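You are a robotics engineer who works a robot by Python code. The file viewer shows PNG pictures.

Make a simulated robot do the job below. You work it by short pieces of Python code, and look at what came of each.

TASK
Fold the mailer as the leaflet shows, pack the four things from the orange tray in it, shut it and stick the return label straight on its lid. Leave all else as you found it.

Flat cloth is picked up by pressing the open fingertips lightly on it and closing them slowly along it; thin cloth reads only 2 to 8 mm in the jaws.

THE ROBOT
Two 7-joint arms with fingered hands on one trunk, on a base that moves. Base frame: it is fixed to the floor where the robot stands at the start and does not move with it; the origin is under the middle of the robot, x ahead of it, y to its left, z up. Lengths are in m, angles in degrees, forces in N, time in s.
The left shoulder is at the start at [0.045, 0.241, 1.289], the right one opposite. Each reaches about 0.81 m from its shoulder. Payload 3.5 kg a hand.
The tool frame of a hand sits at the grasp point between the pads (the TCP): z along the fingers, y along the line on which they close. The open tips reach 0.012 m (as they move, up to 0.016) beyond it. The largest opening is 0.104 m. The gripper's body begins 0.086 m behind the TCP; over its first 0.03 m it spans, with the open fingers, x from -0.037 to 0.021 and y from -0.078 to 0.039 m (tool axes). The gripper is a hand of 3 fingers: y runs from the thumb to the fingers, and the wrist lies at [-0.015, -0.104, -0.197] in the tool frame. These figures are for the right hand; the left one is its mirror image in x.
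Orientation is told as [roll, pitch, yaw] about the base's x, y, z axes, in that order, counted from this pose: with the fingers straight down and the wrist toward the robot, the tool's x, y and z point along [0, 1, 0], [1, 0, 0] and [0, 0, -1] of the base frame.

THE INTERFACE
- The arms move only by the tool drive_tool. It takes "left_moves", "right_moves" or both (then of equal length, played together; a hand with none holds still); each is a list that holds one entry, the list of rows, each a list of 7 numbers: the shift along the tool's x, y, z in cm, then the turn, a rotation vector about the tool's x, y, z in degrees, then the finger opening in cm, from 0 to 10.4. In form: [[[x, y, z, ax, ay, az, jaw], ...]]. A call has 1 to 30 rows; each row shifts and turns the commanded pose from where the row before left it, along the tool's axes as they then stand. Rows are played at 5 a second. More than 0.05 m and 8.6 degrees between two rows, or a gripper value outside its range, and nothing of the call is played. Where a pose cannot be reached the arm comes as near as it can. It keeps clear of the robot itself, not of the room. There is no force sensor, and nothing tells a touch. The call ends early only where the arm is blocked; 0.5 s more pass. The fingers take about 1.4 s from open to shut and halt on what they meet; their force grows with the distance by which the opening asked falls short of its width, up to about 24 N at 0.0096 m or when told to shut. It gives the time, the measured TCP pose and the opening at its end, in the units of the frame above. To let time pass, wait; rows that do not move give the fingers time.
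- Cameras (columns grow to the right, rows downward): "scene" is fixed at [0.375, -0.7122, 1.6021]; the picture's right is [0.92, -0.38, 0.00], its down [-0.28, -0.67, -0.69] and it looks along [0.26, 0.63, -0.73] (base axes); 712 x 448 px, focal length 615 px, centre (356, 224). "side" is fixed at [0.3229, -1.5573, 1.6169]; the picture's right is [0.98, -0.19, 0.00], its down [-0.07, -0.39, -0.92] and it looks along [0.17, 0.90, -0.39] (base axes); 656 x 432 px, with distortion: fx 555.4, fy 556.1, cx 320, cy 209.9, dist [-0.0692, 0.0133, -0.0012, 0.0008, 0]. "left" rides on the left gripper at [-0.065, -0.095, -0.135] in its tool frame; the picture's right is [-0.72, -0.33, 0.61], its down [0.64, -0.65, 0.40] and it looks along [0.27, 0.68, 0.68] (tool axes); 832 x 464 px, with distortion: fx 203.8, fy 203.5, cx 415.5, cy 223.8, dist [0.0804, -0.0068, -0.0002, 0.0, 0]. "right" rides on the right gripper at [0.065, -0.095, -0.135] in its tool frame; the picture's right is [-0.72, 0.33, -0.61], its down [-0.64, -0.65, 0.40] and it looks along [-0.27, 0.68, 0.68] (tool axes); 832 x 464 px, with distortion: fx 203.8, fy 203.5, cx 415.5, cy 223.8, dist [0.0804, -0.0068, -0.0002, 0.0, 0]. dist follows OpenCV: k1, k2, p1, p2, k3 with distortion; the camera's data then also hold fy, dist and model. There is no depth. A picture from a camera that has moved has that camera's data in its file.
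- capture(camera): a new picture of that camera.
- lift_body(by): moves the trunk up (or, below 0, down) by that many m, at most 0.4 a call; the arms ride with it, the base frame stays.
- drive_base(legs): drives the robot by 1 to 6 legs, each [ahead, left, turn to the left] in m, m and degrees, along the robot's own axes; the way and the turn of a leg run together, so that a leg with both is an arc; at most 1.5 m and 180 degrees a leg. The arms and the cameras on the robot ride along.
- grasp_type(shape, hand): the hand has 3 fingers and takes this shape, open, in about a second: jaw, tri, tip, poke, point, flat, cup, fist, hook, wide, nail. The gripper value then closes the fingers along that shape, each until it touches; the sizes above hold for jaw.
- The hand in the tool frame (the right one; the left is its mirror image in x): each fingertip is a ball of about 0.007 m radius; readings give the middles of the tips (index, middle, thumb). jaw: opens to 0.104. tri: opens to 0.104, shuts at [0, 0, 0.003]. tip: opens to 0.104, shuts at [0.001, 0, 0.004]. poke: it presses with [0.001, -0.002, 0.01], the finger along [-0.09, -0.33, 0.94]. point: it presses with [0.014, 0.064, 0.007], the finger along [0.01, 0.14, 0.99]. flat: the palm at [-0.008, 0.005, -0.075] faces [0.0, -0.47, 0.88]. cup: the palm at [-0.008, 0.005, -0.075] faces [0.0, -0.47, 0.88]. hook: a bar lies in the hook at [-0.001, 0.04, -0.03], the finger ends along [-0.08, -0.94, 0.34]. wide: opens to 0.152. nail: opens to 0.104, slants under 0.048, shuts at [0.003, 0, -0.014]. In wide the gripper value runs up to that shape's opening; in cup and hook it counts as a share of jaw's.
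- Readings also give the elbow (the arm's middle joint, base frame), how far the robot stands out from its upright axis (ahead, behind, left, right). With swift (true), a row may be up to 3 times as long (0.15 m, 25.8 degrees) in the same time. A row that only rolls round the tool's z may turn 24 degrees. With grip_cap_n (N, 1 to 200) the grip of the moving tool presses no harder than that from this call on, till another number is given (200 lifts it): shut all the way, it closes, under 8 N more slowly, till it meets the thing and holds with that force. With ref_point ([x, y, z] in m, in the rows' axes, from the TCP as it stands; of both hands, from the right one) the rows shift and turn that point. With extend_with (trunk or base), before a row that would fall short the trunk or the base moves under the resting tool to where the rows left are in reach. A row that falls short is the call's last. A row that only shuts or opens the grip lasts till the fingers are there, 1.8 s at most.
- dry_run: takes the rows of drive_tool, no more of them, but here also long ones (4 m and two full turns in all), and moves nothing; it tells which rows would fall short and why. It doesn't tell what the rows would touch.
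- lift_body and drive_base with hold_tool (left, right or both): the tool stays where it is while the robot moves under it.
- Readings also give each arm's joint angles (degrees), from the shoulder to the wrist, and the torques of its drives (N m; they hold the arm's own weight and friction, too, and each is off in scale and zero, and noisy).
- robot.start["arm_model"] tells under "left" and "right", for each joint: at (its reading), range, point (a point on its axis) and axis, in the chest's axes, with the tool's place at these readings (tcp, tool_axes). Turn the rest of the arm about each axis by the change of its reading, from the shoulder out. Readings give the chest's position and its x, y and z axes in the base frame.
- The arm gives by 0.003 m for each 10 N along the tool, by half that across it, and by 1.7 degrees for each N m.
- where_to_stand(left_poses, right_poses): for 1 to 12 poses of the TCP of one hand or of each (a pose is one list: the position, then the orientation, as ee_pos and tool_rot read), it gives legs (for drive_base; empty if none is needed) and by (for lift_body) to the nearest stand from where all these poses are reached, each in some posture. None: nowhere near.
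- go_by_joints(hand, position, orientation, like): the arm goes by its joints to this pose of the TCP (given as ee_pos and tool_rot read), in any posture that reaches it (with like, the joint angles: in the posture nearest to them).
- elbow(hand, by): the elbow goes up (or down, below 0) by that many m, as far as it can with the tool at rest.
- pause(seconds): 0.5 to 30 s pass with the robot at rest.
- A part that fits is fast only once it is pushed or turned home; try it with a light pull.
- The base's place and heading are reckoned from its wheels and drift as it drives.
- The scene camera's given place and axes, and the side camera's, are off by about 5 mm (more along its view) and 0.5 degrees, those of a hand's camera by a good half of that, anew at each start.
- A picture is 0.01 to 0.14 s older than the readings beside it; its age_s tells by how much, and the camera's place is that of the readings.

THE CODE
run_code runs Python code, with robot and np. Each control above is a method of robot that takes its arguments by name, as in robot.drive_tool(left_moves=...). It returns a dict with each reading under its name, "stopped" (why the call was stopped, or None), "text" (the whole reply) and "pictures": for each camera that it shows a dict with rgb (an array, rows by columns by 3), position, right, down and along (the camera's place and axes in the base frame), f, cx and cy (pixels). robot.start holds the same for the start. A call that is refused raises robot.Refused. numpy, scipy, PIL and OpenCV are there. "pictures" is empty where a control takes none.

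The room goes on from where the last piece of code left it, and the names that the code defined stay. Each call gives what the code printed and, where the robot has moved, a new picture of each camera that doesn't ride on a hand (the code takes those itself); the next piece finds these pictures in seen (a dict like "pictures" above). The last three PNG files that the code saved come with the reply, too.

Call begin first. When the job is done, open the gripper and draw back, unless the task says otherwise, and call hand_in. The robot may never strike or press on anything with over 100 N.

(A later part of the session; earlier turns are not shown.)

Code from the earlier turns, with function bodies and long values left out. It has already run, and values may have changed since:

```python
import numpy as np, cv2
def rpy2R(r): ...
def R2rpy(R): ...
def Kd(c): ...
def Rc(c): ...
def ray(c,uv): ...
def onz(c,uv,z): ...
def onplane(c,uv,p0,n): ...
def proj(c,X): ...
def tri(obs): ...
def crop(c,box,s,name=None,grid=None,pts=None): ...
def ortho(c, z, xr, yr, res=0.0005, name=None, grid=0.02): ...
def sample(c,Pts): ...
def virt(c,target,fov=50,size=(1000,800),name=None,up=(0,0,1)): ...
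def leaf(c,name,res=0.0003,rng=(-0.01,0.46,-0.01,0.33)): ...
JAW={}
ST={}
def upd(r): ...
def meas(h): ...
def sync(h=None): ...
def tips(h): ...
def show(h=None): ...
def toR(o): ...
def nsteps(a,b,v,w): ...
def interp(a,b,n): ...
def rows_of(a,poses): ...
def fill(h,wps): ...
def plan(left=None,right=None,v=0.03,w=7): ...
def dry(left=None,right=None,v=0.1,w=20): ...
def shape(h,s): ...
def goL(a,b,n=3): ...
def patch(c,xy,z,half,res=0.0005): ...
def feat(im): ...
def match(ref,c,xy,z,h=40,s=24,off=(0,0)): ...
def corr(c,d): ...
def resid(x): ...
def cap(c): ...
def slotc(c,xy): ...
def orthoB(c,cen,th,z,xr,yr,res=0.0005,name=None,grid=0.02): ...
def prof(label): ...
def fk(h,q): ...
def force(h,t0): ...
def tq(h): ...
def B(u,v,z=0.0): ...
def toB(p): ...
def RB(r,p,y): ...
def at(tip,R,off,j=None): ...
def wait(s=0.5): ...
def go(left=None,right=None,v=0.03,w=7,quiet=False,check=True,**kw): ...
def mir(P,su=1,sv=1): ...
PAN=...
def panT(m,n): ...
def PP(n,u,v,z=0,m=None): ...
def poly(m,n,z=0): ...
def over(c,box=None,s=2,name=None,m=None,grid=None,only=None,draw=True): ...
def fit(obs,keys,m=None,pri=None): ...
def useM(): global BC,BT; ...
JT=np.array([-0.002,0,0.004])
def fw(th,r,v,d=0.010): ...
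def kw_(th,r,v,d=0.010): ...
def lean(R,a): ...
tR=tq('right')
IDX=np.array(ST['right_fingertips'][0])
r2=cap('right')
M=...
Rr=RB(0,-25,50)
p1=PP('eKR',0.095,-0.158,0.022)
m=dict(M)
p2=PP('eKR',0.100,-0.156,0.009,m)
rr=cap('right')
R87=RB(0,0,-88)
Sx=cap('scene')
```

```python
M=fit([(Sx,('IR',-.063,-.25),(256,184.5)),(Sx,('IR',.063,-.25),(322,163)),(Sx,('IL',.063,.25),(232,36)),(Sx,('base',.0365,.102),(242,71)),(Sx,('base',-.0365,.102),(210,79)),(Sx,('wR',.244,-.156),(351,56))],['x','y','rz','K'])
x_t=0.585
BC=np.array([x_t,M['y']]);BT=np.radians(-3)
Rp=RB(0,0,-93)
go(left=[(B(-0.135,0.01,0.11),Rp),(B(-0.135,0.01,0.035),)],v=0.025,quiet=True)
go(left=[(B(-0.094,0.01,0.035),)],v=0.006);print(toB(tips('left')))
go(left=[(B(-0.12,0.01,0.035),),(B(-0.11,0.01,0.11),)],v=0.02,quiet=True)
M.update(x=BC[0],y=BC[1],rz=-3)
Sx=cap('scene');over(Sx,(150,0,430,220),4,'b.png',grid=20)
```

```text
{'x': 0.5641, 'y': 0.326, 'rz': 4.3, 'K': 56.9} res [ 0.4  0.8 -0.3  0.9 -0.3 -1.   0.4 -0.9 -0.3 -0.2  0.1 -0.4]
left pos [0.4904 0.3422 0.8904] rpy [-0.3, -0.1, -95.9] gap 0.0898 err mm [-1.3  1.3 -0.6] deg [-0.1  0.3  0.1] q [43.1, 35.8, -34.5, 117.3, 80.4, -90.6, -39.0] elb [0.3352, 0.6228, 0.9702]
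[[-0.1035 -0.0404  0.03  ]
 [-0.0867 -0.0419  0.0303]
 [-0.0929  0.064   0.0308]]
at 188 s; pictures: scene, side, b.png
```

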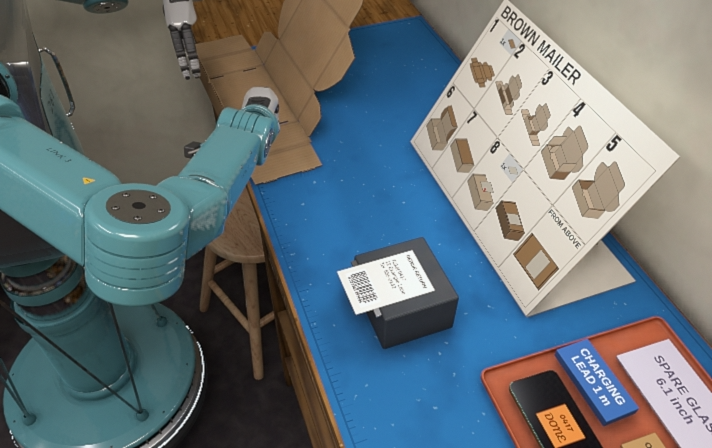

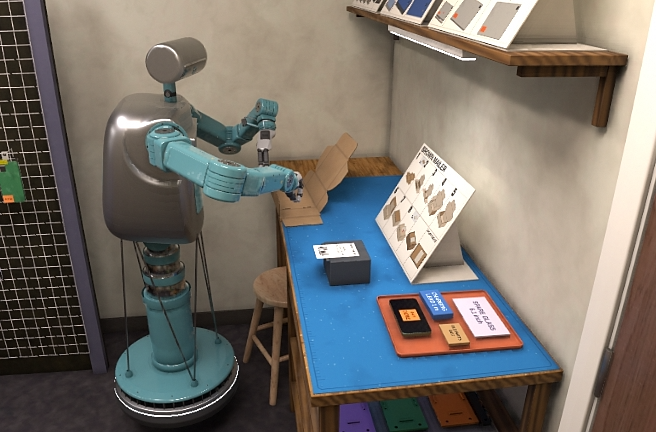

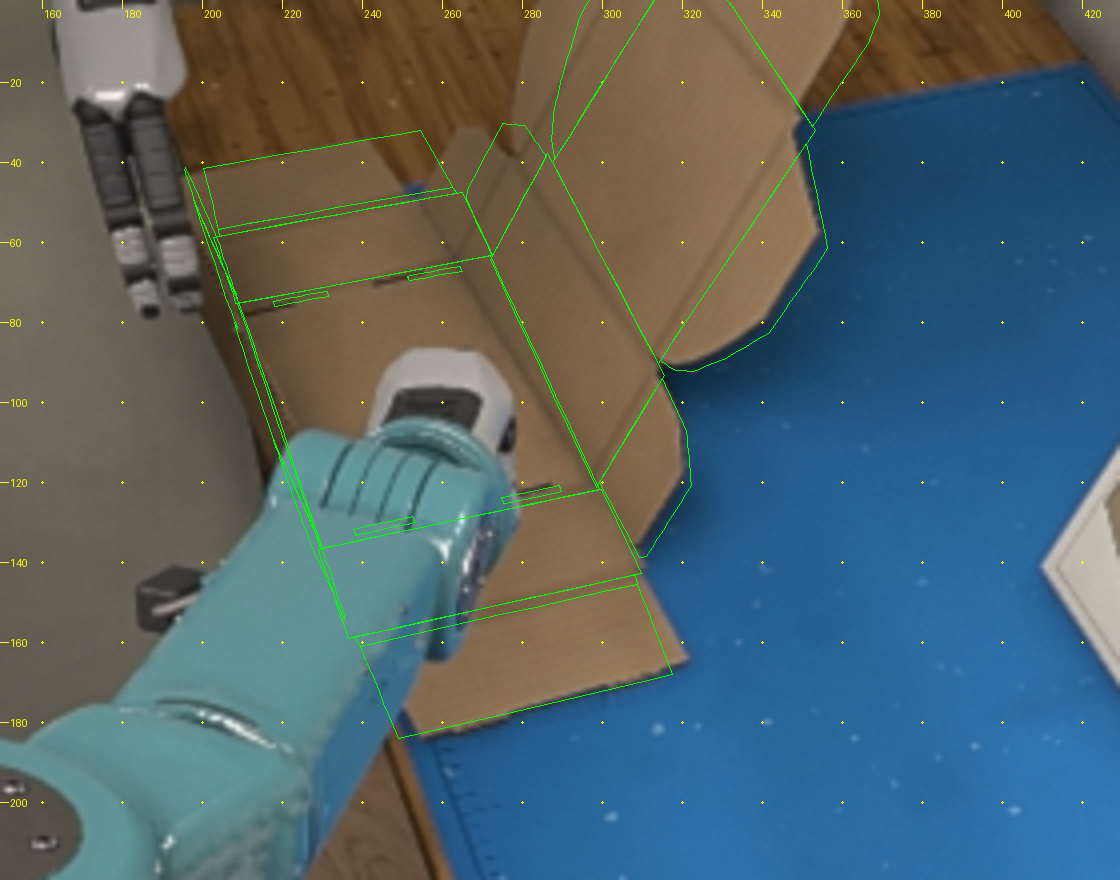

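```python
M=fit([(Sx,('IR',-.063,-.25),(254.5,184)),(Sx,('IR',.063,-.25),(321.5,164)),(Sx,('IL',.063,.25),(242,34.5)),(Sx,('base',.0365,.102),(248.5,69.5)),(Sx,('base',-.0365,.102),(216,77)),(Sx,('wR',.244,-.156),(354,57))],['x','y','rz','K']);useM()
RH=lean(RB(0,0,-88),-15)
go(left=[(B(-0.035,0,0.10),RH),(B(-0.028,0,0.025),RH)],right=[at(B(0.08,-0.26,0.09),RB(0,-20,65),JT)],v=0.025)
r=upd(robot.lift_body(by=-0.08,hold_tool='both'));print(r['stopped'],ST['chest position'],ST['stands out']);show();sync()
def RK(y,l,p=-20): return lean(RB(0,p,y),l)
path=[at(B(0.16,-0.22,0.06),RK(70,12),JT),at(B(0.175,-0.07,0.055),RK(72,15),JT),at(B(0.13,-0.05,0.055),RK(82,15),JT),at(kw_(80,0.056,-0.035),RK(92,15),JT),at(kw_(100,0.056,-0.03),RK(95,15),JT),at(kw_(120,0.056,-0.03),RK(95,15),JT),at(kw_(145,0.056,-0.03),RK(95,15),JT)]
dry(right=path)
```

```text
{'x': 0.574, 'y': 0.327, 'rz': 1.6, 'K': 57.1} res [ 0.3  0.3 -0.2  1.  -1.1 -1.1  0.6 -0.7  0.1 -0.4 -0.1  0.2]
left pos [0.5464 0.3275 0.8796] rpy [14.4, -0.3, -86.2] gap 0.0903 err mm [ 0.4  1.2 -1.4] deg [0.2 0.6 0.3] q [40.7, 35.0, -36.4, 119.4, 62.5, -78.9, -37.2] elb [0.3337, 0.6193, 0.9627]
right pos [0.6587 0.0678 0.9486] rpy [0.3, -19.7, 66.3] gap 0.0002 err mm [-0.2 -1.1 -1.2] deg [-0.2  0.4 -0.2] q [90.7, 53.3, -91.1, 93.0, 124.5, -35.4, -49.1] elb [0.3763, -0.247, 1.1376]
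None [0.1852, 0.2193, 1.0924] [0.593, 0.24, 0.471, 0.548]
left pos [0.5447 0.3283 0.8808] rpy [14.5, -0.3, -86.2] gap 0.0903 err mm [-1.3  2.  -0.2] deg [0.2 0.5 0.3] q [52.8, 34.2, -31.4, 129.2, 69.0, -90.6, -25.8] elb [0.3853, 0.6168, 0.9017]
right pos [0.6596 0.0686 0.95  ] rpy [0.3, -19.7, 66.3] gap 0.0002 err mm [ 0.7 -0.3  0.2] deg [-0.2  0.4 -0.2] q [106.9, 58.4, -92.1, 102.4, 121.9, -39.6, -36.5] elb [0.387, -0.263, 1.098]
every row is in reach
right fingertips at the last pose, as now bent (base frame): [[0.595, 0.299, 0.898], [0.613, 0.298, 0.895], [0.603, 0.295, 0.898]]
at 193 s; pictures: scene, side
```

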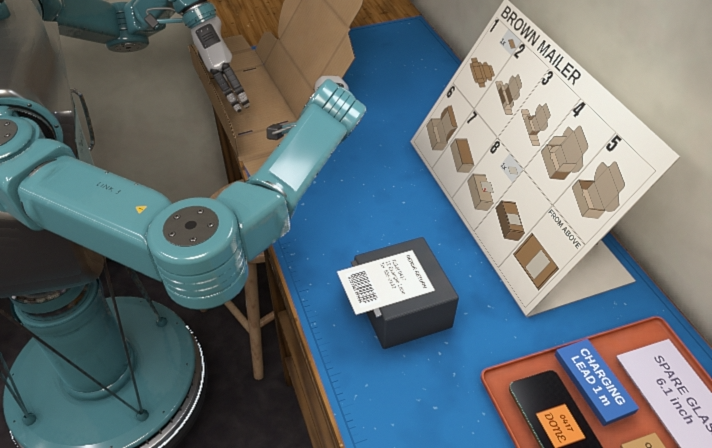

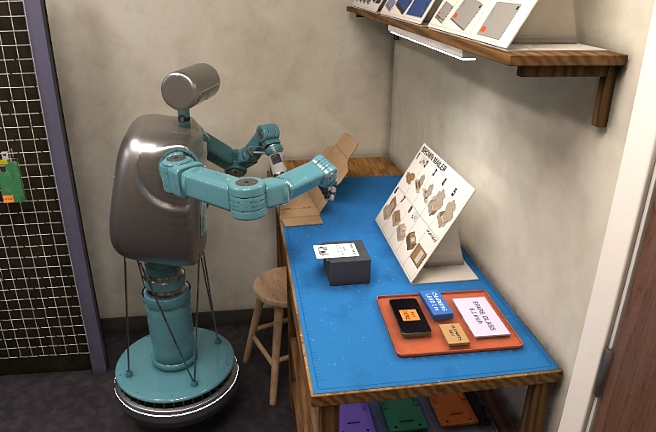

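```python
src7='''
def _ip(j,a,b,c): 
    return np.array([np.interp(j,[0,0.05,0.104],[a[i],b[i],c[i]]) for i in range(3)])
def capsules(h,j,shape='jaw'):
    C=[]
    if shape in('jaw',):
        I=[(0.011,0.030,-0.077),_ip(j,(0.009,0.022,-0.035),(0.009,0.042,-0.037),(0.009,0.046,-0.038)),_ip(j,(0.007,0.013,-0.012),(0.007,0.04,-0.012),(0.007,0.055,-0.013)),_ip(j,(0.006,0.003,0.004),(0.006,0.032,0.004),(0.006,0.058,0.003))]
        Mi=[(-0.011,0.034,-0.079),_ip(j,(-0.011,0.032,-0.029),(-0.011,0.056,-0.034),(-0.011,0.066,-0.04)),_ip(j,(-0.011,0.015,-0.005),(-0.011,0.047,-0.006),(-0.011,0.068,-0.01)),_ip(j,(-0.011,0.001,0.003),(-0.011,0.031,0.004),(-0.011,0.059,0.004))]
        T=[(0.002,-0.022,-0.088),_ip(j,(0.002,-0.025,-0.05),(0.002,-0.041,-0.052),(0.002,-0.042,-0.052)),_ip(j,(0,-0.009,-0.019),(0,-0.038,-0.017),(0,-0.051,-0.019)),_ip(j,(0,-0.002,0.001),(0,-0.033,0.003),(0,-0.059,0.002))]
    elif shape=='point':
        I=[(0.011,0.030,-0.077),(0.012,0.055,-0.042),(0.013,0.063,-0.019),(0.0138,0.0624,0)]
        Mi=[(-0.011,0.034,-0.079),(-0.011,0.033,-0.029),(-0.011,0.003,-0.03),(-0.01,-0.007,-0.055)]
        T=[(0.002,-0.022,-0.088),(0.01,-0.012,-0.055),(0.015,0.015,-0.036),(0.018,0.033,-0.028)]
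    elif shape=='flat':
        I=[(0.011,0.030,-0.077),(0.01,0.062,-0.05),(0.01,0.08,-0.033),(0.01,0.094,-0.021)]
        Mi=[(-0.011,0.034,-0.079),(-0.011,0.072,-0.048),(-0.011,0.091,-0.028),(-0.011,0.105,-0.018)]
        T=[(0.005,-0.022,-0.088),(0.022,0.008,-0.065),(0.035,0.035,-0.05),(0.043,0.055,-0.047)]
    for n,F,rs in(('idx',I,(.009,.008,.007)),('mid',Mi,(.009,.008,.007)),('thb',T,(.014,.009,.007))):
        for k in range(3): C.append((n+str(k),F[k],F[k+1],rs[k]))
    C+=[('palm',(0.009,0.025,-0.087),(0.002,-0.04,-0.118),.015),('palm',(-0.013,0.025,-0.087),(-0.02,-0.04,-0.118),.015),
        ('hous',(-0.015,-0.068,-0.148),(-0.015,-0.104,-0.197),.038),('cam',(0.066,-0.10,-0.14),(0.070,-0.112,-0.152),.018),('stalk',(0.01,-0.07,-0.145),(0.066,-0.1,-0.14),.006)]
    s=np.array([1 if h=='right' else -1,1,1])
    return [(n,np.array(a)*s,np.array(b)*s,r) for n,a,b,r in C]
def hpts(h,pose,shape='jaw'):
    p,R,j=pose[0],toR(pose[1]),(pose[2] if len(pose)>2 and pose[2] is not None else JAW[h])
    N=[];X=[];r_=[]
    for n,a,b,r in capsules(h,j,shape):
        k=max(2,int(np.linalg.norm(b-a)/0.004)+1)
        for t in np.linspace(0,1,k): N.append(n);X.append(p+R@(a+(b-a)*t));r_.append(r)
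    return N,np.array(X),np.array(r_)
def pdist(m,n,X):
    T=panT(m,n);Y=(X-T[:3,3])@T[:3,:3];P=(np.array(PAN[n][3])*1000).astype(np.float32)
    d=np.array([max(0,-cv2.pointPolygonTest(P,(float(y[0]*1000),float(y[1]*1000)),True)) for y in Y])/1000
    return np.hypot(d,np.maximum(0,np.abs(Y[:,2]+0.0015)-0.0015))
def clear(h,pose,m=None,shape='jaw',lim=0.006,label=''):
    m=m or M;N,X,r=hpts(h,pose,shape);out=[]
    for n in PAN:
        d=pdist(m,n,X)-r
        if d.min()<lim:
            best={}
            for i in np.where(d<lim)[0]: best[N[i]]=min(best.get(N[i],1),d[i])
            out.append(n+':'+','.join('%s%+d'%(k+' ',round(v*1000)) for k,v in sorted(best.items(),key=lambda x:x[1])[:3]))
    onT=X[:,0]+r>0.516+0.041*(X[:,1]-0.32);d=np.where(onT,X[:,2]-r-0.853,1)
    if d.min()<lim: out.append('TABLE:%s %+d'%(N[d.argmin()],round(d.min()*1000)))
    print(label,h,'; '.join(out))
def handgap(pl,pr,sl='jaw',sr='jaw'):
    N1,X1,r1=hpts('left',pl,sl);N2,X2,r2=hpts('right',pr,sr)
    d=np.linalg.norm(X1[:,None]-X2[None],axis=-1)-r1[:,None]-r2[None];i,j=np.unravel_index(d.argmin(),d.shape)
    return N1[i],N2[j],round(d.min()*1000)
def mm(**k): m=dict(M);m.update(k);return m
'''
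open('h2.py','a').write(src7);exec(src7)
hold=(B(-0.028,0,0.009),RH,0.09)
for p,(K,ld) in zip(path,[(57,0),(57,0),(65,8),(80,0),(100,0),(120,-10),(145,-35)]):
    m=mm(K=K,lid=ld);clear('right',p,m,label=K);clear('left',hold,m);print(handgap(hold,p))
```

```text
57 right 
 left base:idx2 -2,thb2 -1,mid2 +1; TABLE:idx2 +1
('mid1', 'idx2', 218)
57 right lid:palm -5; T:palm +0; wR:palm -10,thb0 -1
 left base:idx2 -2,thb2 -1,mid2 +1; TABLE:idx2 +1
('mid1', 'idx2', 175)
65 right lid:palm -2,thb0 +3,idx0 +6; wR:hous -9,palm -4,thb0 +2
 left base:idx2 -2,thb2 -1,mid2 +1; TABLE:idx2 +1
('mid1', 'idx2', 131)
80 right K:idx2 -7,thb2 -1,idx1 +0; lid:palm -9,idx0 -8,idx1 -7; wR:stalk -4,hous -4,palm -2
 left base:idx2 -2,thb2 -1,mid2 +1; TABLE:idx2 +1
('mid1', 'idx2', 93)
100 right K:idx2 -6,thb2 +0,idx1 +4; lid:idx2 -3,idx1 +0,thb2 +4; wR:cam +5
 left base:idx2 -2,thb2 -1,mid2 +1; TABLE:idx2 +1
('mid0', 'idx2', 78)
120 right K:idx2 -4,thb2 +1; lid:idx2 -1,thb2 +5,idx1 +5
 left base:idx2 -2,thb2 -1,mid2 +1; TABLE:idx2 +1
('mid0', 'idx2', 59)
145 right K:idx2 -1,thb2 +2,mid2 +5; lid:idx2 +0,thb2 +6
 left base:idx2 -2,thb2 -1,mid2 +1; lid:hous -16,palm +4; T:hous -18; wL:hous -4; TABLE:idx2 +1
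('mid1', 'idx2', 40)
at 193 s; pictures: none, as the robot has not moved
```

```python
IJ=np.array([0.006,0.003,0.004])
tL=tq('left');go(left=[(B(-0.028,0,0.000),RH)],v=0.005);print(force('left',tL))
path=[at(B(0.165,-0.22,0.06),RK(70,12),IJ),at(B(0.18,-0.07,0.055),RK(72,15),IJ),at(B(0.13,-0.05,0.055),RK(82,15),IJ),at(kw_(80,0.056,-0.035),RK(92,15),IJ),at(kw_(100,0.056,-0.03),RK(95,15),IJ),at(kw_(112,0.056,-0.03),RK(95,15),IJ),at(kw_(125,0.056,-0.03),RK(95,15),IJ)]
go(right=path[:2],v=0.02);tR=tq('right')
go(right=path[2:],v=0.008);print(toB(tips('right')),force('right',tR))
M.update(K=122,lid=-10,eKR=0)
over(cap('right'),None,1.5,'a.png',grid=50);over(cap('left'),None,1.5,'b.png',grid=50)
```

```text
left pos [0.5446 0.3249 0.8649] rpy [15.6, -1.4, -86.7] gap 0.0893 err mm [-1.4 -1.4  8.9] deg [-0.8 -0.7 -0.2] q [49.6, 34.9, -31.9, 129.1, 66.9, -87.0, -28.4] elb [0.3736, 0.6185, 0.8966]
[-3.0776  2.5394 22.5258]
right pos [0.7599 0.2565 0.9125] rpy [14.6, -15.0, 69.1] gap 0.0002 err mm [-1.1  0.1  0. ] deg [ 0.1 -0.2 -0.1] q [99.9, 2.9, -83.5, 30.0, 131.4, -63.4, -51.1] elb [0.5097, -0.0072, 1.07]
right pos [0.6291 0.2941 0.9093] rpy [15.2, -20.9, 90.8] gap 0.0002 err mm [ 2.3 -0.8  1.7] deg [ 0.3 -0.7 -0.5] q [96.3, 14.4, -84.8, 65.8, 135.8, -59.3, -52.9] elb [0.4997, -0.0663, 1.0472]
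[[ 0.0463 -0.0313  0.0515]
 [ 0.0648 -0.0326  0.0479]
 [ 0.0558 -0.035   0.0513]] [8.6336 1.6499 0.7359]
at 202 s; pictures: scene, side, a.png, b.png
```

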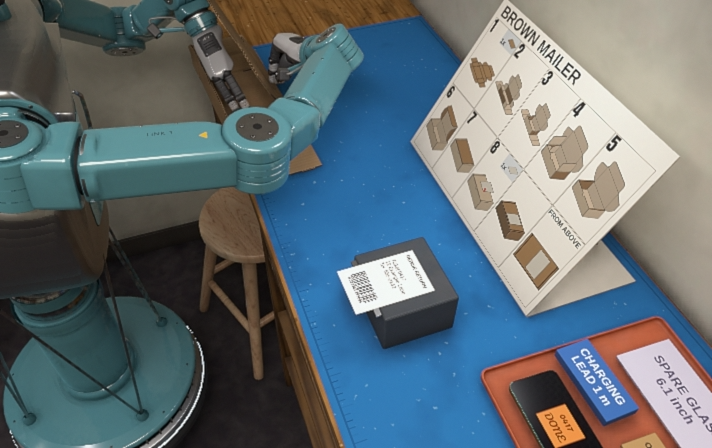

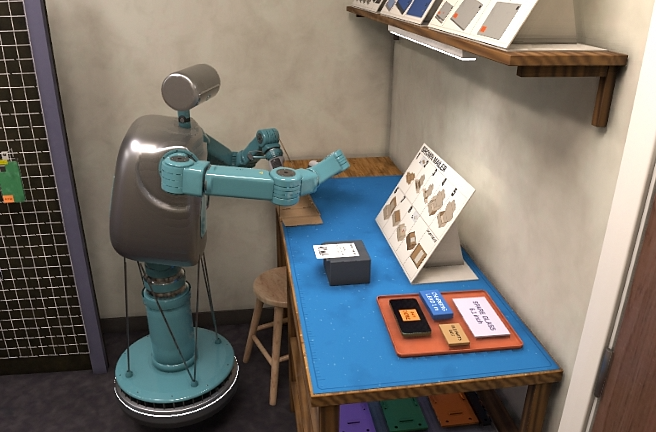

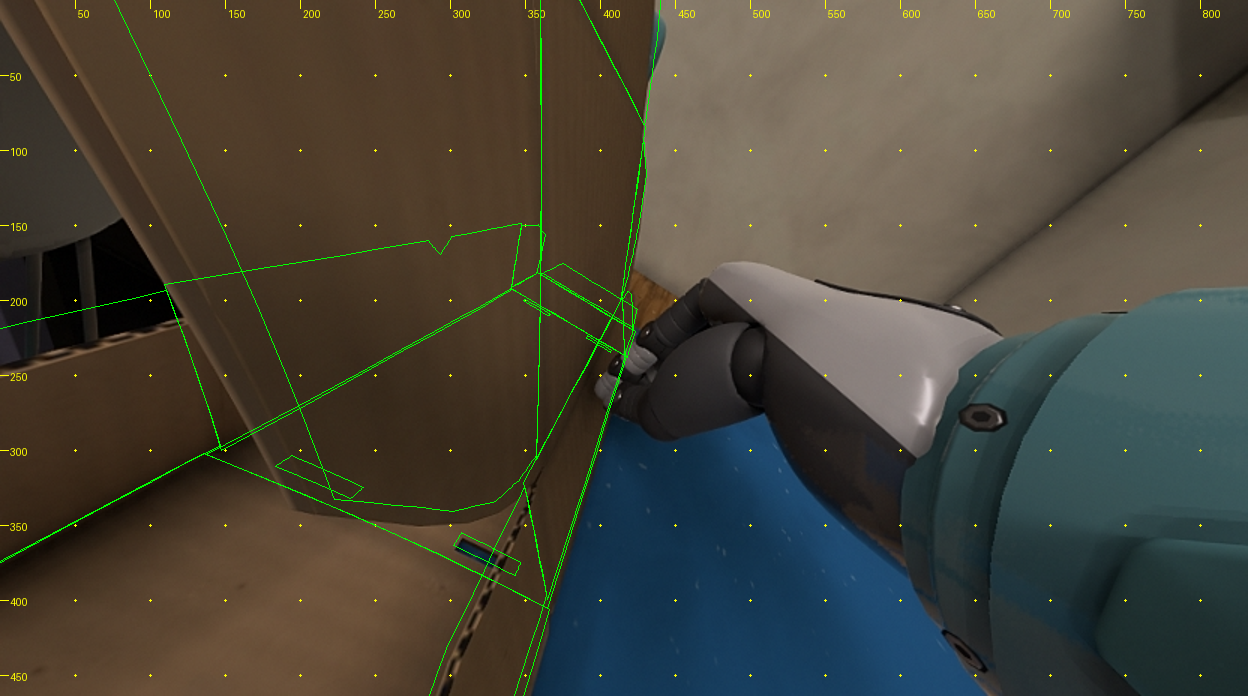

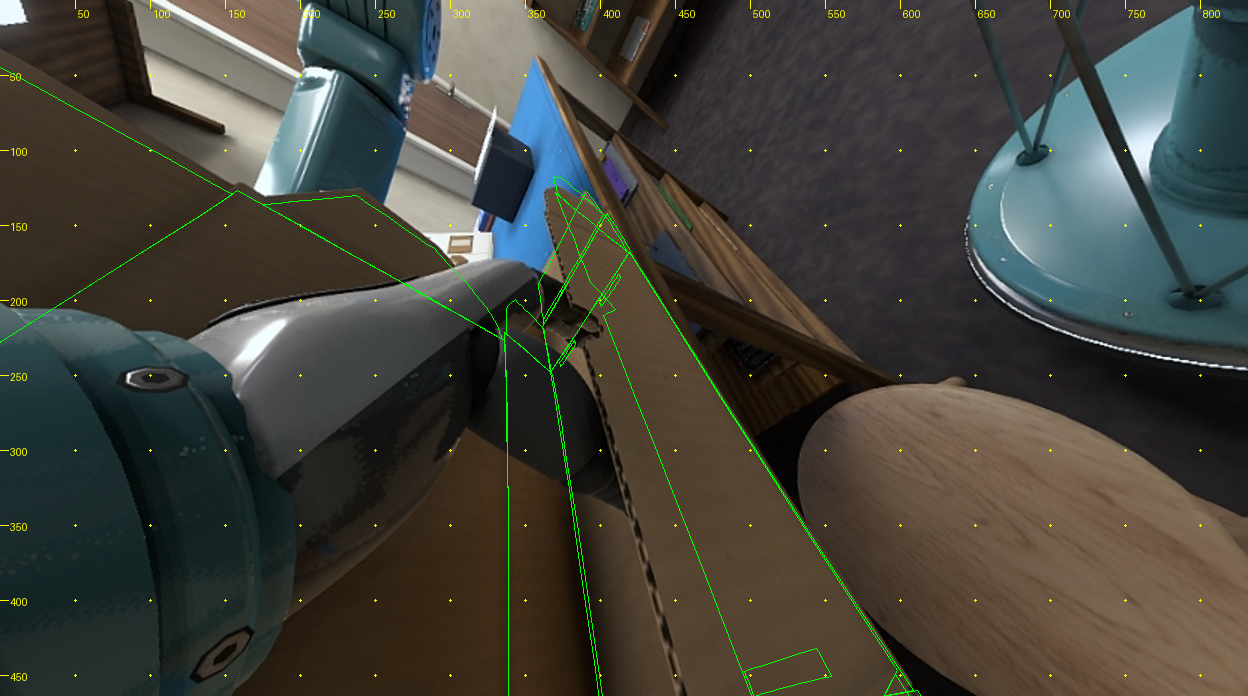

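```python
go(right=[at(kw_(137,0.055,-0.03),RK(95,15),IJ),at(kw_(150,0.054,-0.03),RK(95,15),IJ)],v=0.005);print(toB(tips('right')),force('right',tR))
M.update(K=146,lid=-35)
over(cap('right'),None,1.5,'a.png',grid=50)
go(right=[at(kw_(125,0.056,-0.03),RK(95,15),IJ),at(kw_(100,0.056,-0.03),RK(95,15),IJ),at(kw_(75,0.058,-0.04),RK(90,15),IJ),at(B(0.14,-0.10,0.06),RK(80,12),IJ),at(B(0.12,-0.23,0.07),RK(70,5),IJ)],v=0.012)
M.update(K=97,lid=-15,F=92)
rr=cap('right');over(rr,None,1.5,'b.png',grid=50);l=cap('left');over(l,None,1.5,'c.png',grid=50)
```

```text
right pos [0.6158 0.294  0.899 ] rpy [15.4, -21.1, 90.3] gap 0.0002 err mm [ 6.8 -0.4  7.3] deg [ 0.5 -0.5 -0.9] q [95.4, 16.6, -86.4, 70.8, 136.1, -55.6, -52.3] elb [0.5007, -0.0804, 1.0453]
[[ 0.0341 -0.032   0.0432]
 [ 0.0515 -0.0323  0.0376]
 [ 0.0425 -0.0347  0.041 ]] [16.2339  3.6524  8.8983]
right pos [0.7029 0.0946 0.9282] rpy [4.8, -18.6, 70.0] gap 0.0002 err mm [-2.1 -0.  -0.2] deg [ 0.3 -0.3 -0. ] q [101.0, 44.6, -86.9, 81.5, 129.4, -49.8, -47.7] elb [0.4405, -0.2127, 1.0749]
at 210 s; pictures: scene, side, a.png, b.png, c.png
```

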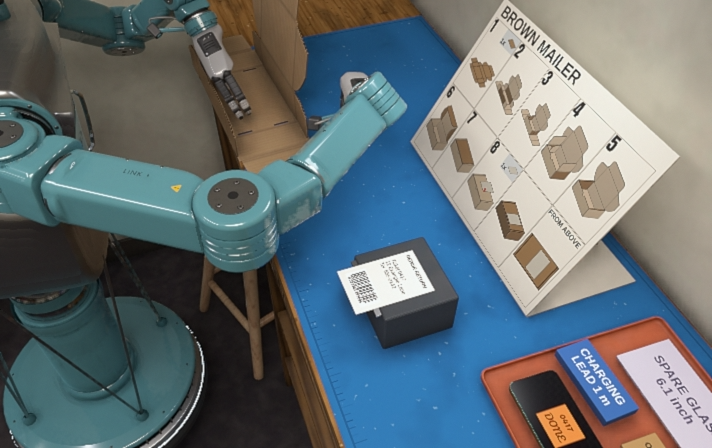

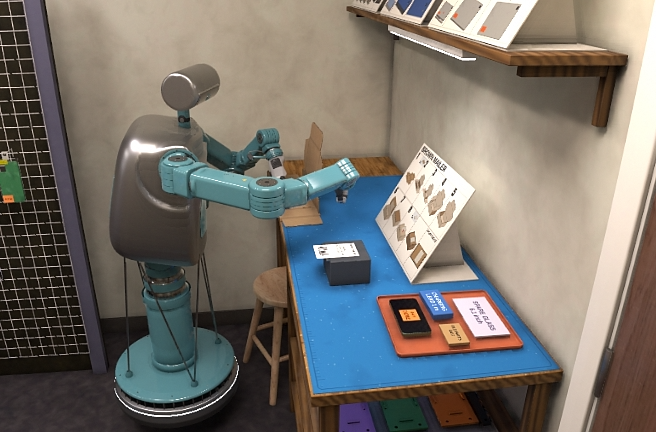

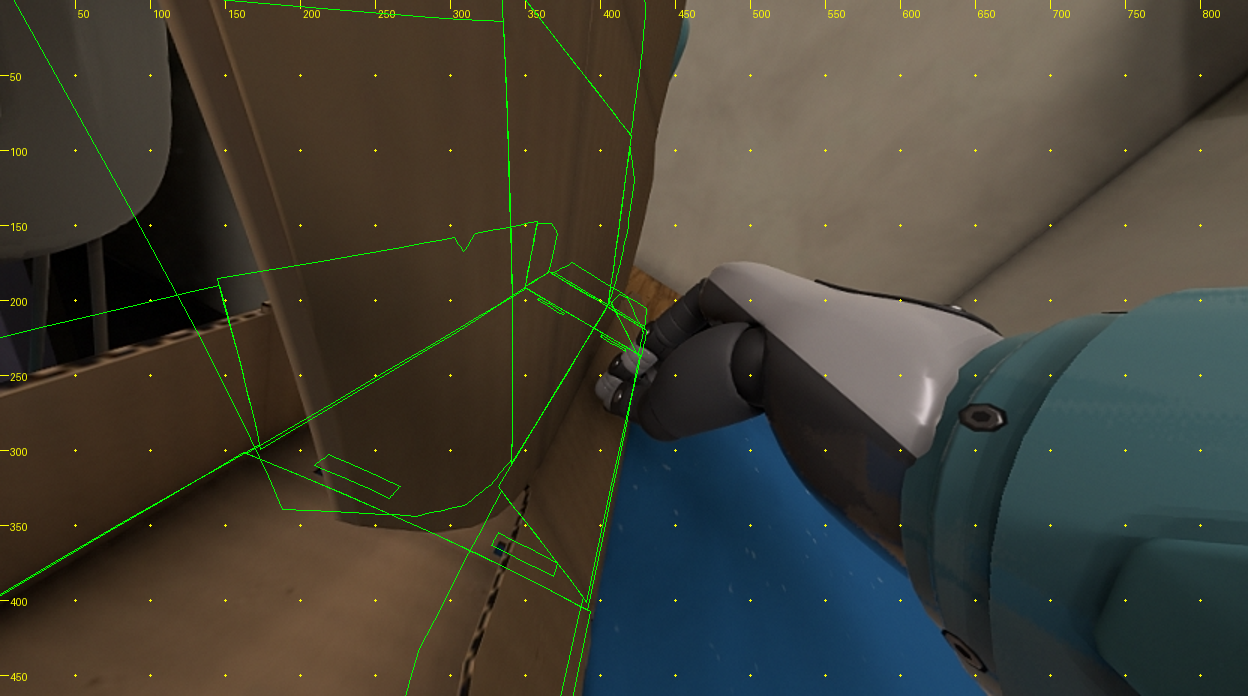

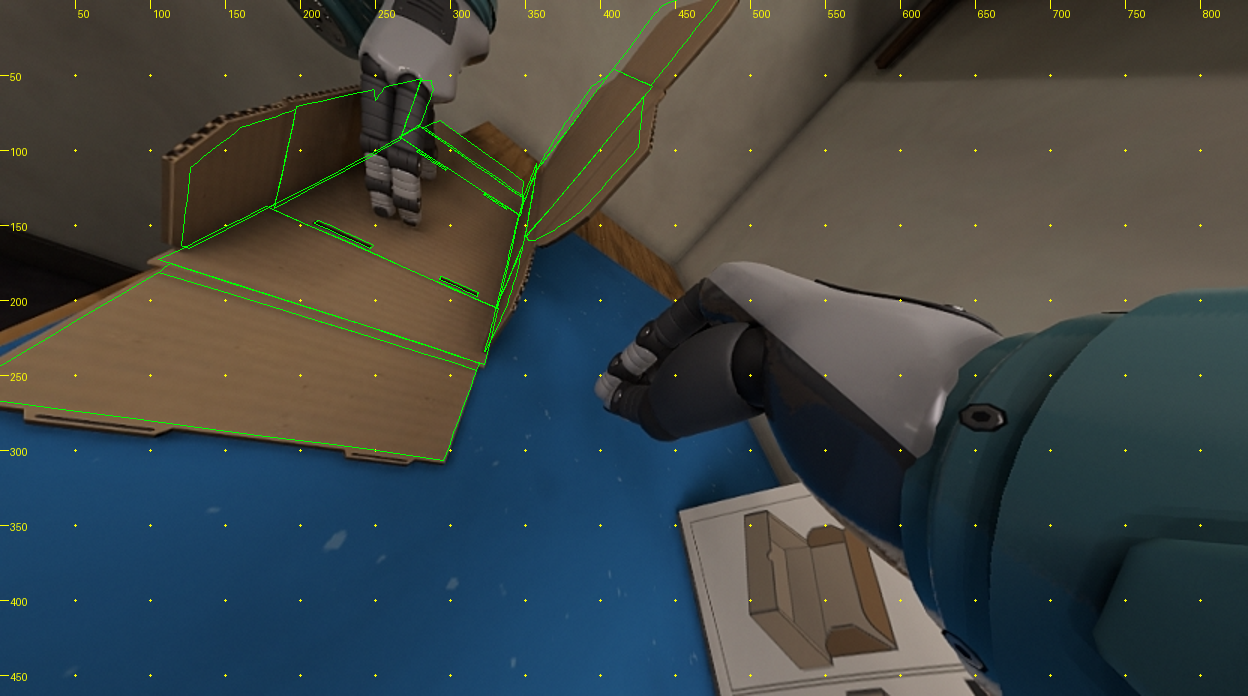

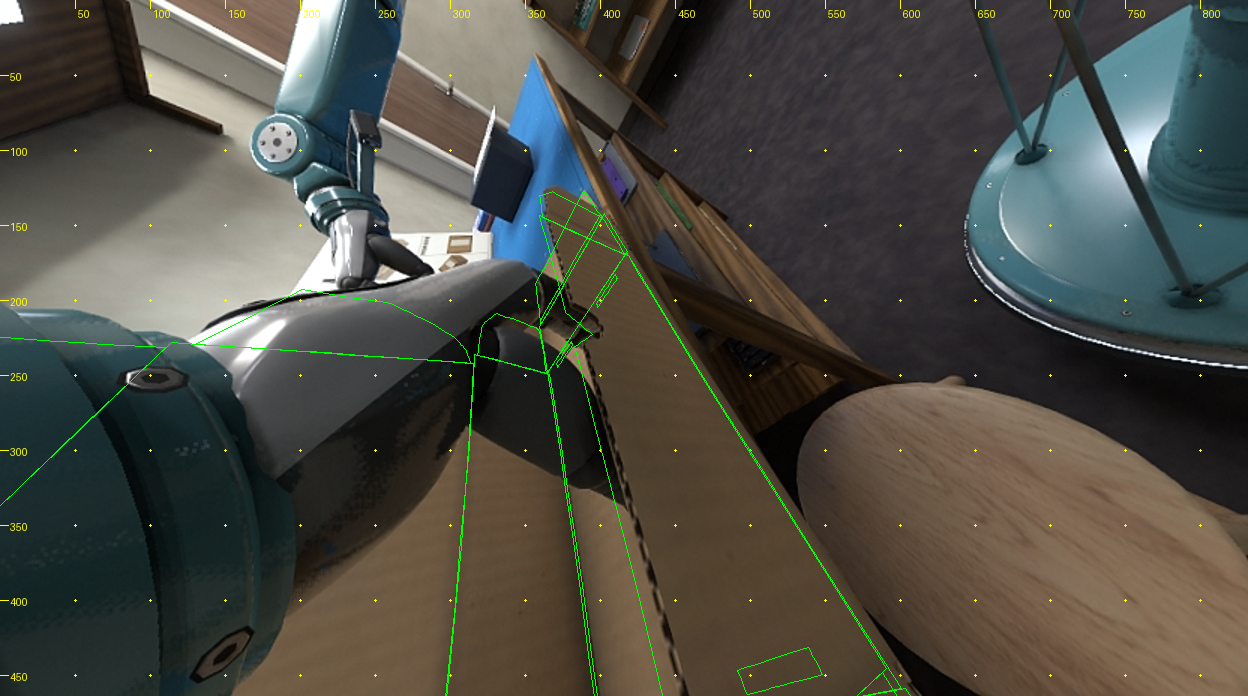

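```python
M=fit([(rr,('base',.0365,-.102),(306,191)),(rr,('base',-.0365,-.102),(228,156)),(rr,('IR',.063,-.25),(296,307)),(rr,('eFR',-.119,-.17),(117,105)),(rr,('F',-.137,-.106),(196,68)),(rr,('lid',.271,-.096),(442,61)),(rr,('wR',.244,-.156),(433,100)),(rr,('K',.137,-.106),(354,166)),(l,('F',-.137,.01),(391,231))],['x','y','rz','F','K','lid','wR']);useM()
src8='''
def touch(h,pan,uv,m,R,j=0.0,shape='jaw',off=None,side=-1,extra=0.0):
    """pose in which the hand just touches the panel's outer (side=-1) or inner (+1) face, reference point over uv"""
    T=panT(m,pan);n=T[:3,2]*side;c=PP(pan,uv[0],uv[1],-0.003 if side<0 else 0,m)
    off=np.array([-0.002 if h=='right' else 0.002,0,0.004]) if off is None else np.array(off)
    d=0.07
    for _ in range(60):
        pose=at(c+n*d,R,off,j);N,X,r=hpts(h,pose,shape);g=(pdist(m,pan,X)-r).min()
        if g<0.0002 or d<0: break
        d-=max(g*0.9,0.0002)
    return at(c+n*(d-extra),R,off,j)
'''
open('h2.py','a').write(src8);exec(src8)
def earpath(h,ear,angs,yaws,pit=-38,r=0.044,z=0.022,ln=0):
    su=1 if ear[1]=='K' else -1;sv=1 if ear[2]=='L' else -1;out=[]
    for a,y in zip(angs,yaws):
        m=mm(**{ear:a});p=touch(h,ear,(su*(0.069+z),sv*(0.106+r)),m,lean(RB(0,pit,y),ln));out.append(p);clear(h,p,m,label=a)
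    return out
hold=(B(-0.005,0.03,0.009),lean(RB(0,0,-88),-8),0.09);clear('left',hold)
pe=earpath('right','eKR',[-15,20,45,70,90,110,125,138],[92,92,90,88,85,80,78,78])
print([handgap(hold,p) for p in pe]);dry(right=pe)
```

```text
{'x': 0.5754, 'y': 0.3272, 'rz': 0.7, 'F': 89.5, 'K': 90.2, 'lid': -7.4, 'wR': -0.2} res [-0.3 -0.5  1.9 -0.4 -4.6 -0.   1.5  1.2 -3.7 -1.4 -2.5  0.8 -2.7  1.   1.  -0.5 -6.8 -0.5]
 left base:idx2 -2,thb2 +0,mid2 +0; TABLE:idx2 +1
-15 right eKR:idx1 +0,idx0 +1,thb1 +3
20 right eKR:idx1 +0,idx2 +1,idx0 +4
45 right eKR:idx1 +0,idx2 +0
70 right eKR:idx2 +0,idx1 +1,mid1 +2
90 right eKR:mid1 +0,mid2 +1,mid0 +1
110 right eKR:mid1 +0,mid2 +1,mid0 +1
125 right eKR:mid1 +0,mid2 +1,mid0 +1
138 right eKR:mid1 +0,mid2 +1,mid0 +1
[('mid1', 'idx2', 124), ('mid1', 'idx2', 117), ('mid1', 'idx2', 105), ('mid0', 'idx1', 86), ('mid0', 'idx1', 72), ('mid0', 'idx1', 57), ('mid0', 'idx1', 46), ('mid0', 'idx1', 37)]
every row is in reach
right fingertips at the last pose, as now bent (base frame): [[0.593, 0.244, 0.878], [0.61, 0.238, 0.877], [0.6, 0.238, 0.878]]
at 210 s; pictures: scene, side
```

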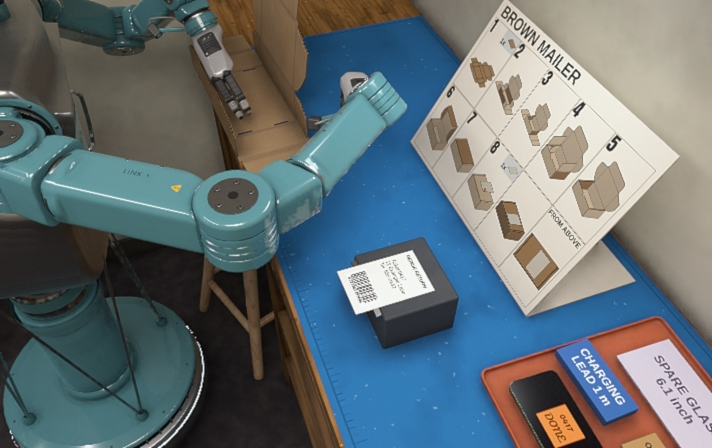

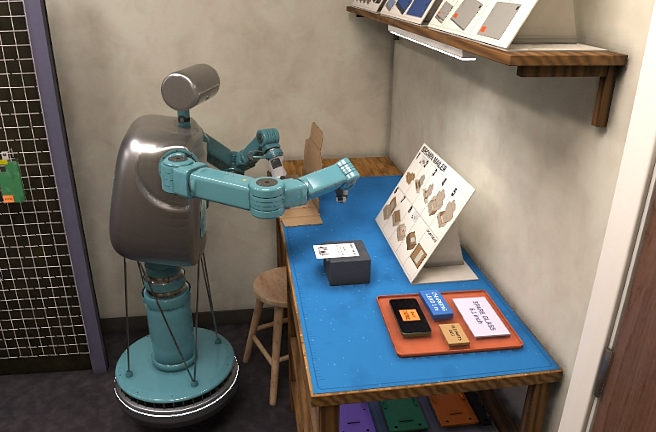

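```python
RH=lean(RB(0,0,-88),-8)
go(left=[(B(-0.028,0,0.02),)],v=0.008,quiet=True)
go(left=[(B(-0.005,0.03,0.022),RH),(B(-0.005,0.03,0.004),RH)],v=0.008)
pe=earpath('right','eKR',[-18,20,45,70,90,110,125,136],[92,92,90,88,85,80,78,78],pit=-48,z=0.018)
go(right=[(pe[0][0]+[0.01,-0.05,0.03],pe[0][1]),pe[0]],v=0.025,quiet=True)
go(right=pe[1:],v=0.01);print(toB(tips('right')))
M['eKR']=136;over(cap('right'),None,1.5,'a.png',grid=50)
go(right=[pe[5],pe[4],at(B(0.02,-0.15,0.03),pe[4][1],JT),at(B(-0.01,-0.19,0.07),RB(0,-30,80),JT)],v=0.015,quiet=True)
M['eKR']=89;rr=cap('right');over(rr,None,1.5,'b.png',grid=50)
```

```text
left pos [0.5712 0.3548 0.8653] rpy [8.1, -0.7, -87.5] gap 0.0895 err mm [ 1.2 -2.3  5.3] deg [-0.4 -0.1 -0.2] q [53.7, 36.0, -29.5, 117.6, 77.1, -90.5, -34.6] elb [0.3848, 0.6272, 0.9108]
-18 right eKR:idx0 +0,idx1 +0,thb1 +4
20 right eKR:idx2 +0,idx1 +0,idx0 +4
45 right eKR:idx2 +0,idx1 +2
70 right eKR:idx2 +0,idx1 +4,mid1 +4
90 right eKR:mid1 +0,idx2 +1,mid2 +1
110 right eKR:mid1 +0,mid2 +1,idx2 +5
125 right eKR:mid1 +0,mid2 +1,mid0 +5
136 right eKR:mid1 +0,mid2 +1,mid0 +4
right pos [0.6004 0.2371 0.8757] rpy [-0.2, -48.2, 78.8] gap 0.0002 err mm [ 1.  -1.1  0.2] deg [ 0.2 -0.2 -0.1] q [59.4, 39.5, -62.2, 104.3, 126.2, -24.9, -69.0] elb [0.3934, -0.1937, 0.922]
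[[ 0.0195 -0.0849  0.0182]
 [ 0.0359 -0.0908  0.0179]
 [ 0.026  -0.0907  0.018 ]]
at 223 s; pictures: scene, side, a.png, b.png
```

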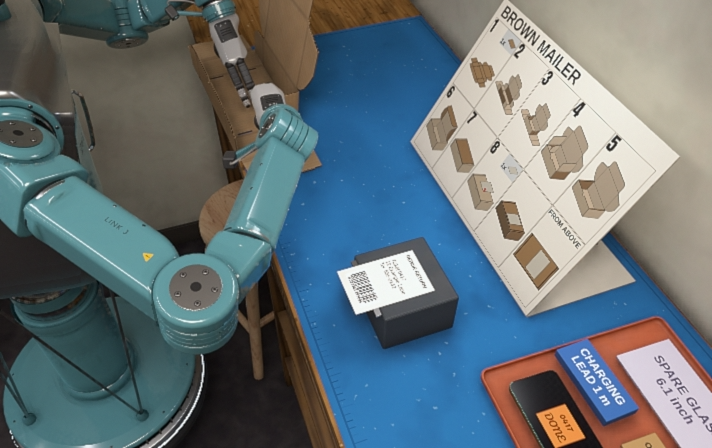

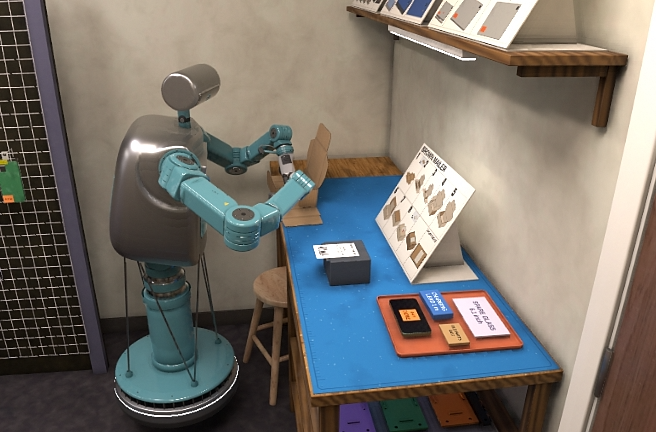

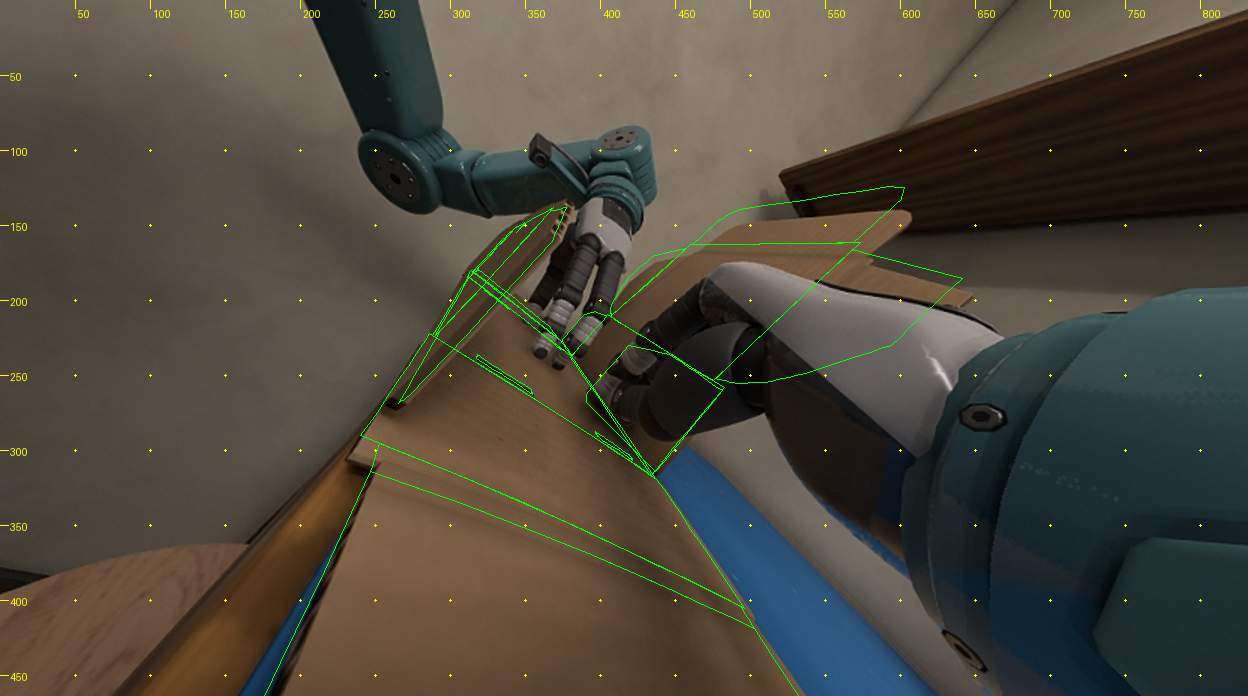

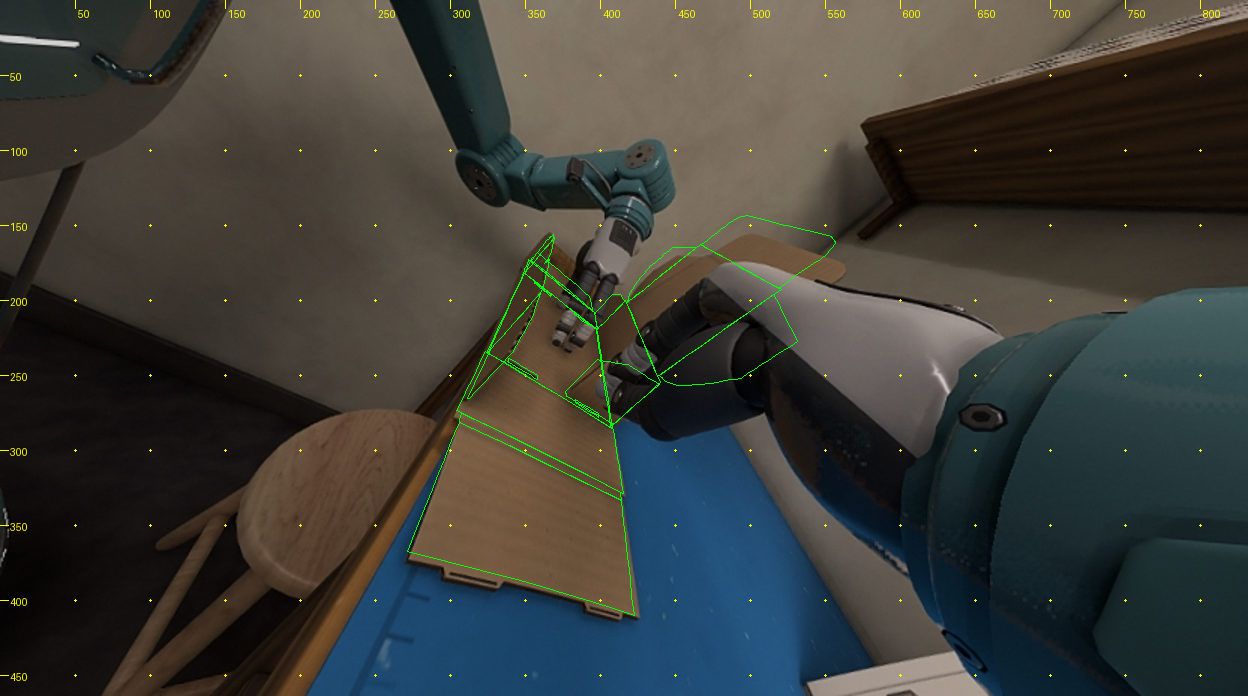

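```python
VR=at(B(0.02,-0.21,0.09),RB(0,5,35),JT)
go(right=[VR],v=0.03)
rr=cap('right');M['K']=83;over(rr,(150,50,550,350),3.5,'a.png',grid=20);over(cap('scene'),(150,0,430,220),4,'b.png',grid=20)
```

```text
right pos [0.597  0.1195 0.9502] rpy [0.2, 4.5, 35.3] gap 0.0002 err mm [-0.1  0.2  0.2] deg [ 0.5 -0.3 -0.4] q [108.4, 43.1, -81.6, 118.9, 77.1, -74.0, 43.0] elb [0.4452, -0.2073, 1.1097]
at 225 s; pictures: scene, side, a.png, b.png
```

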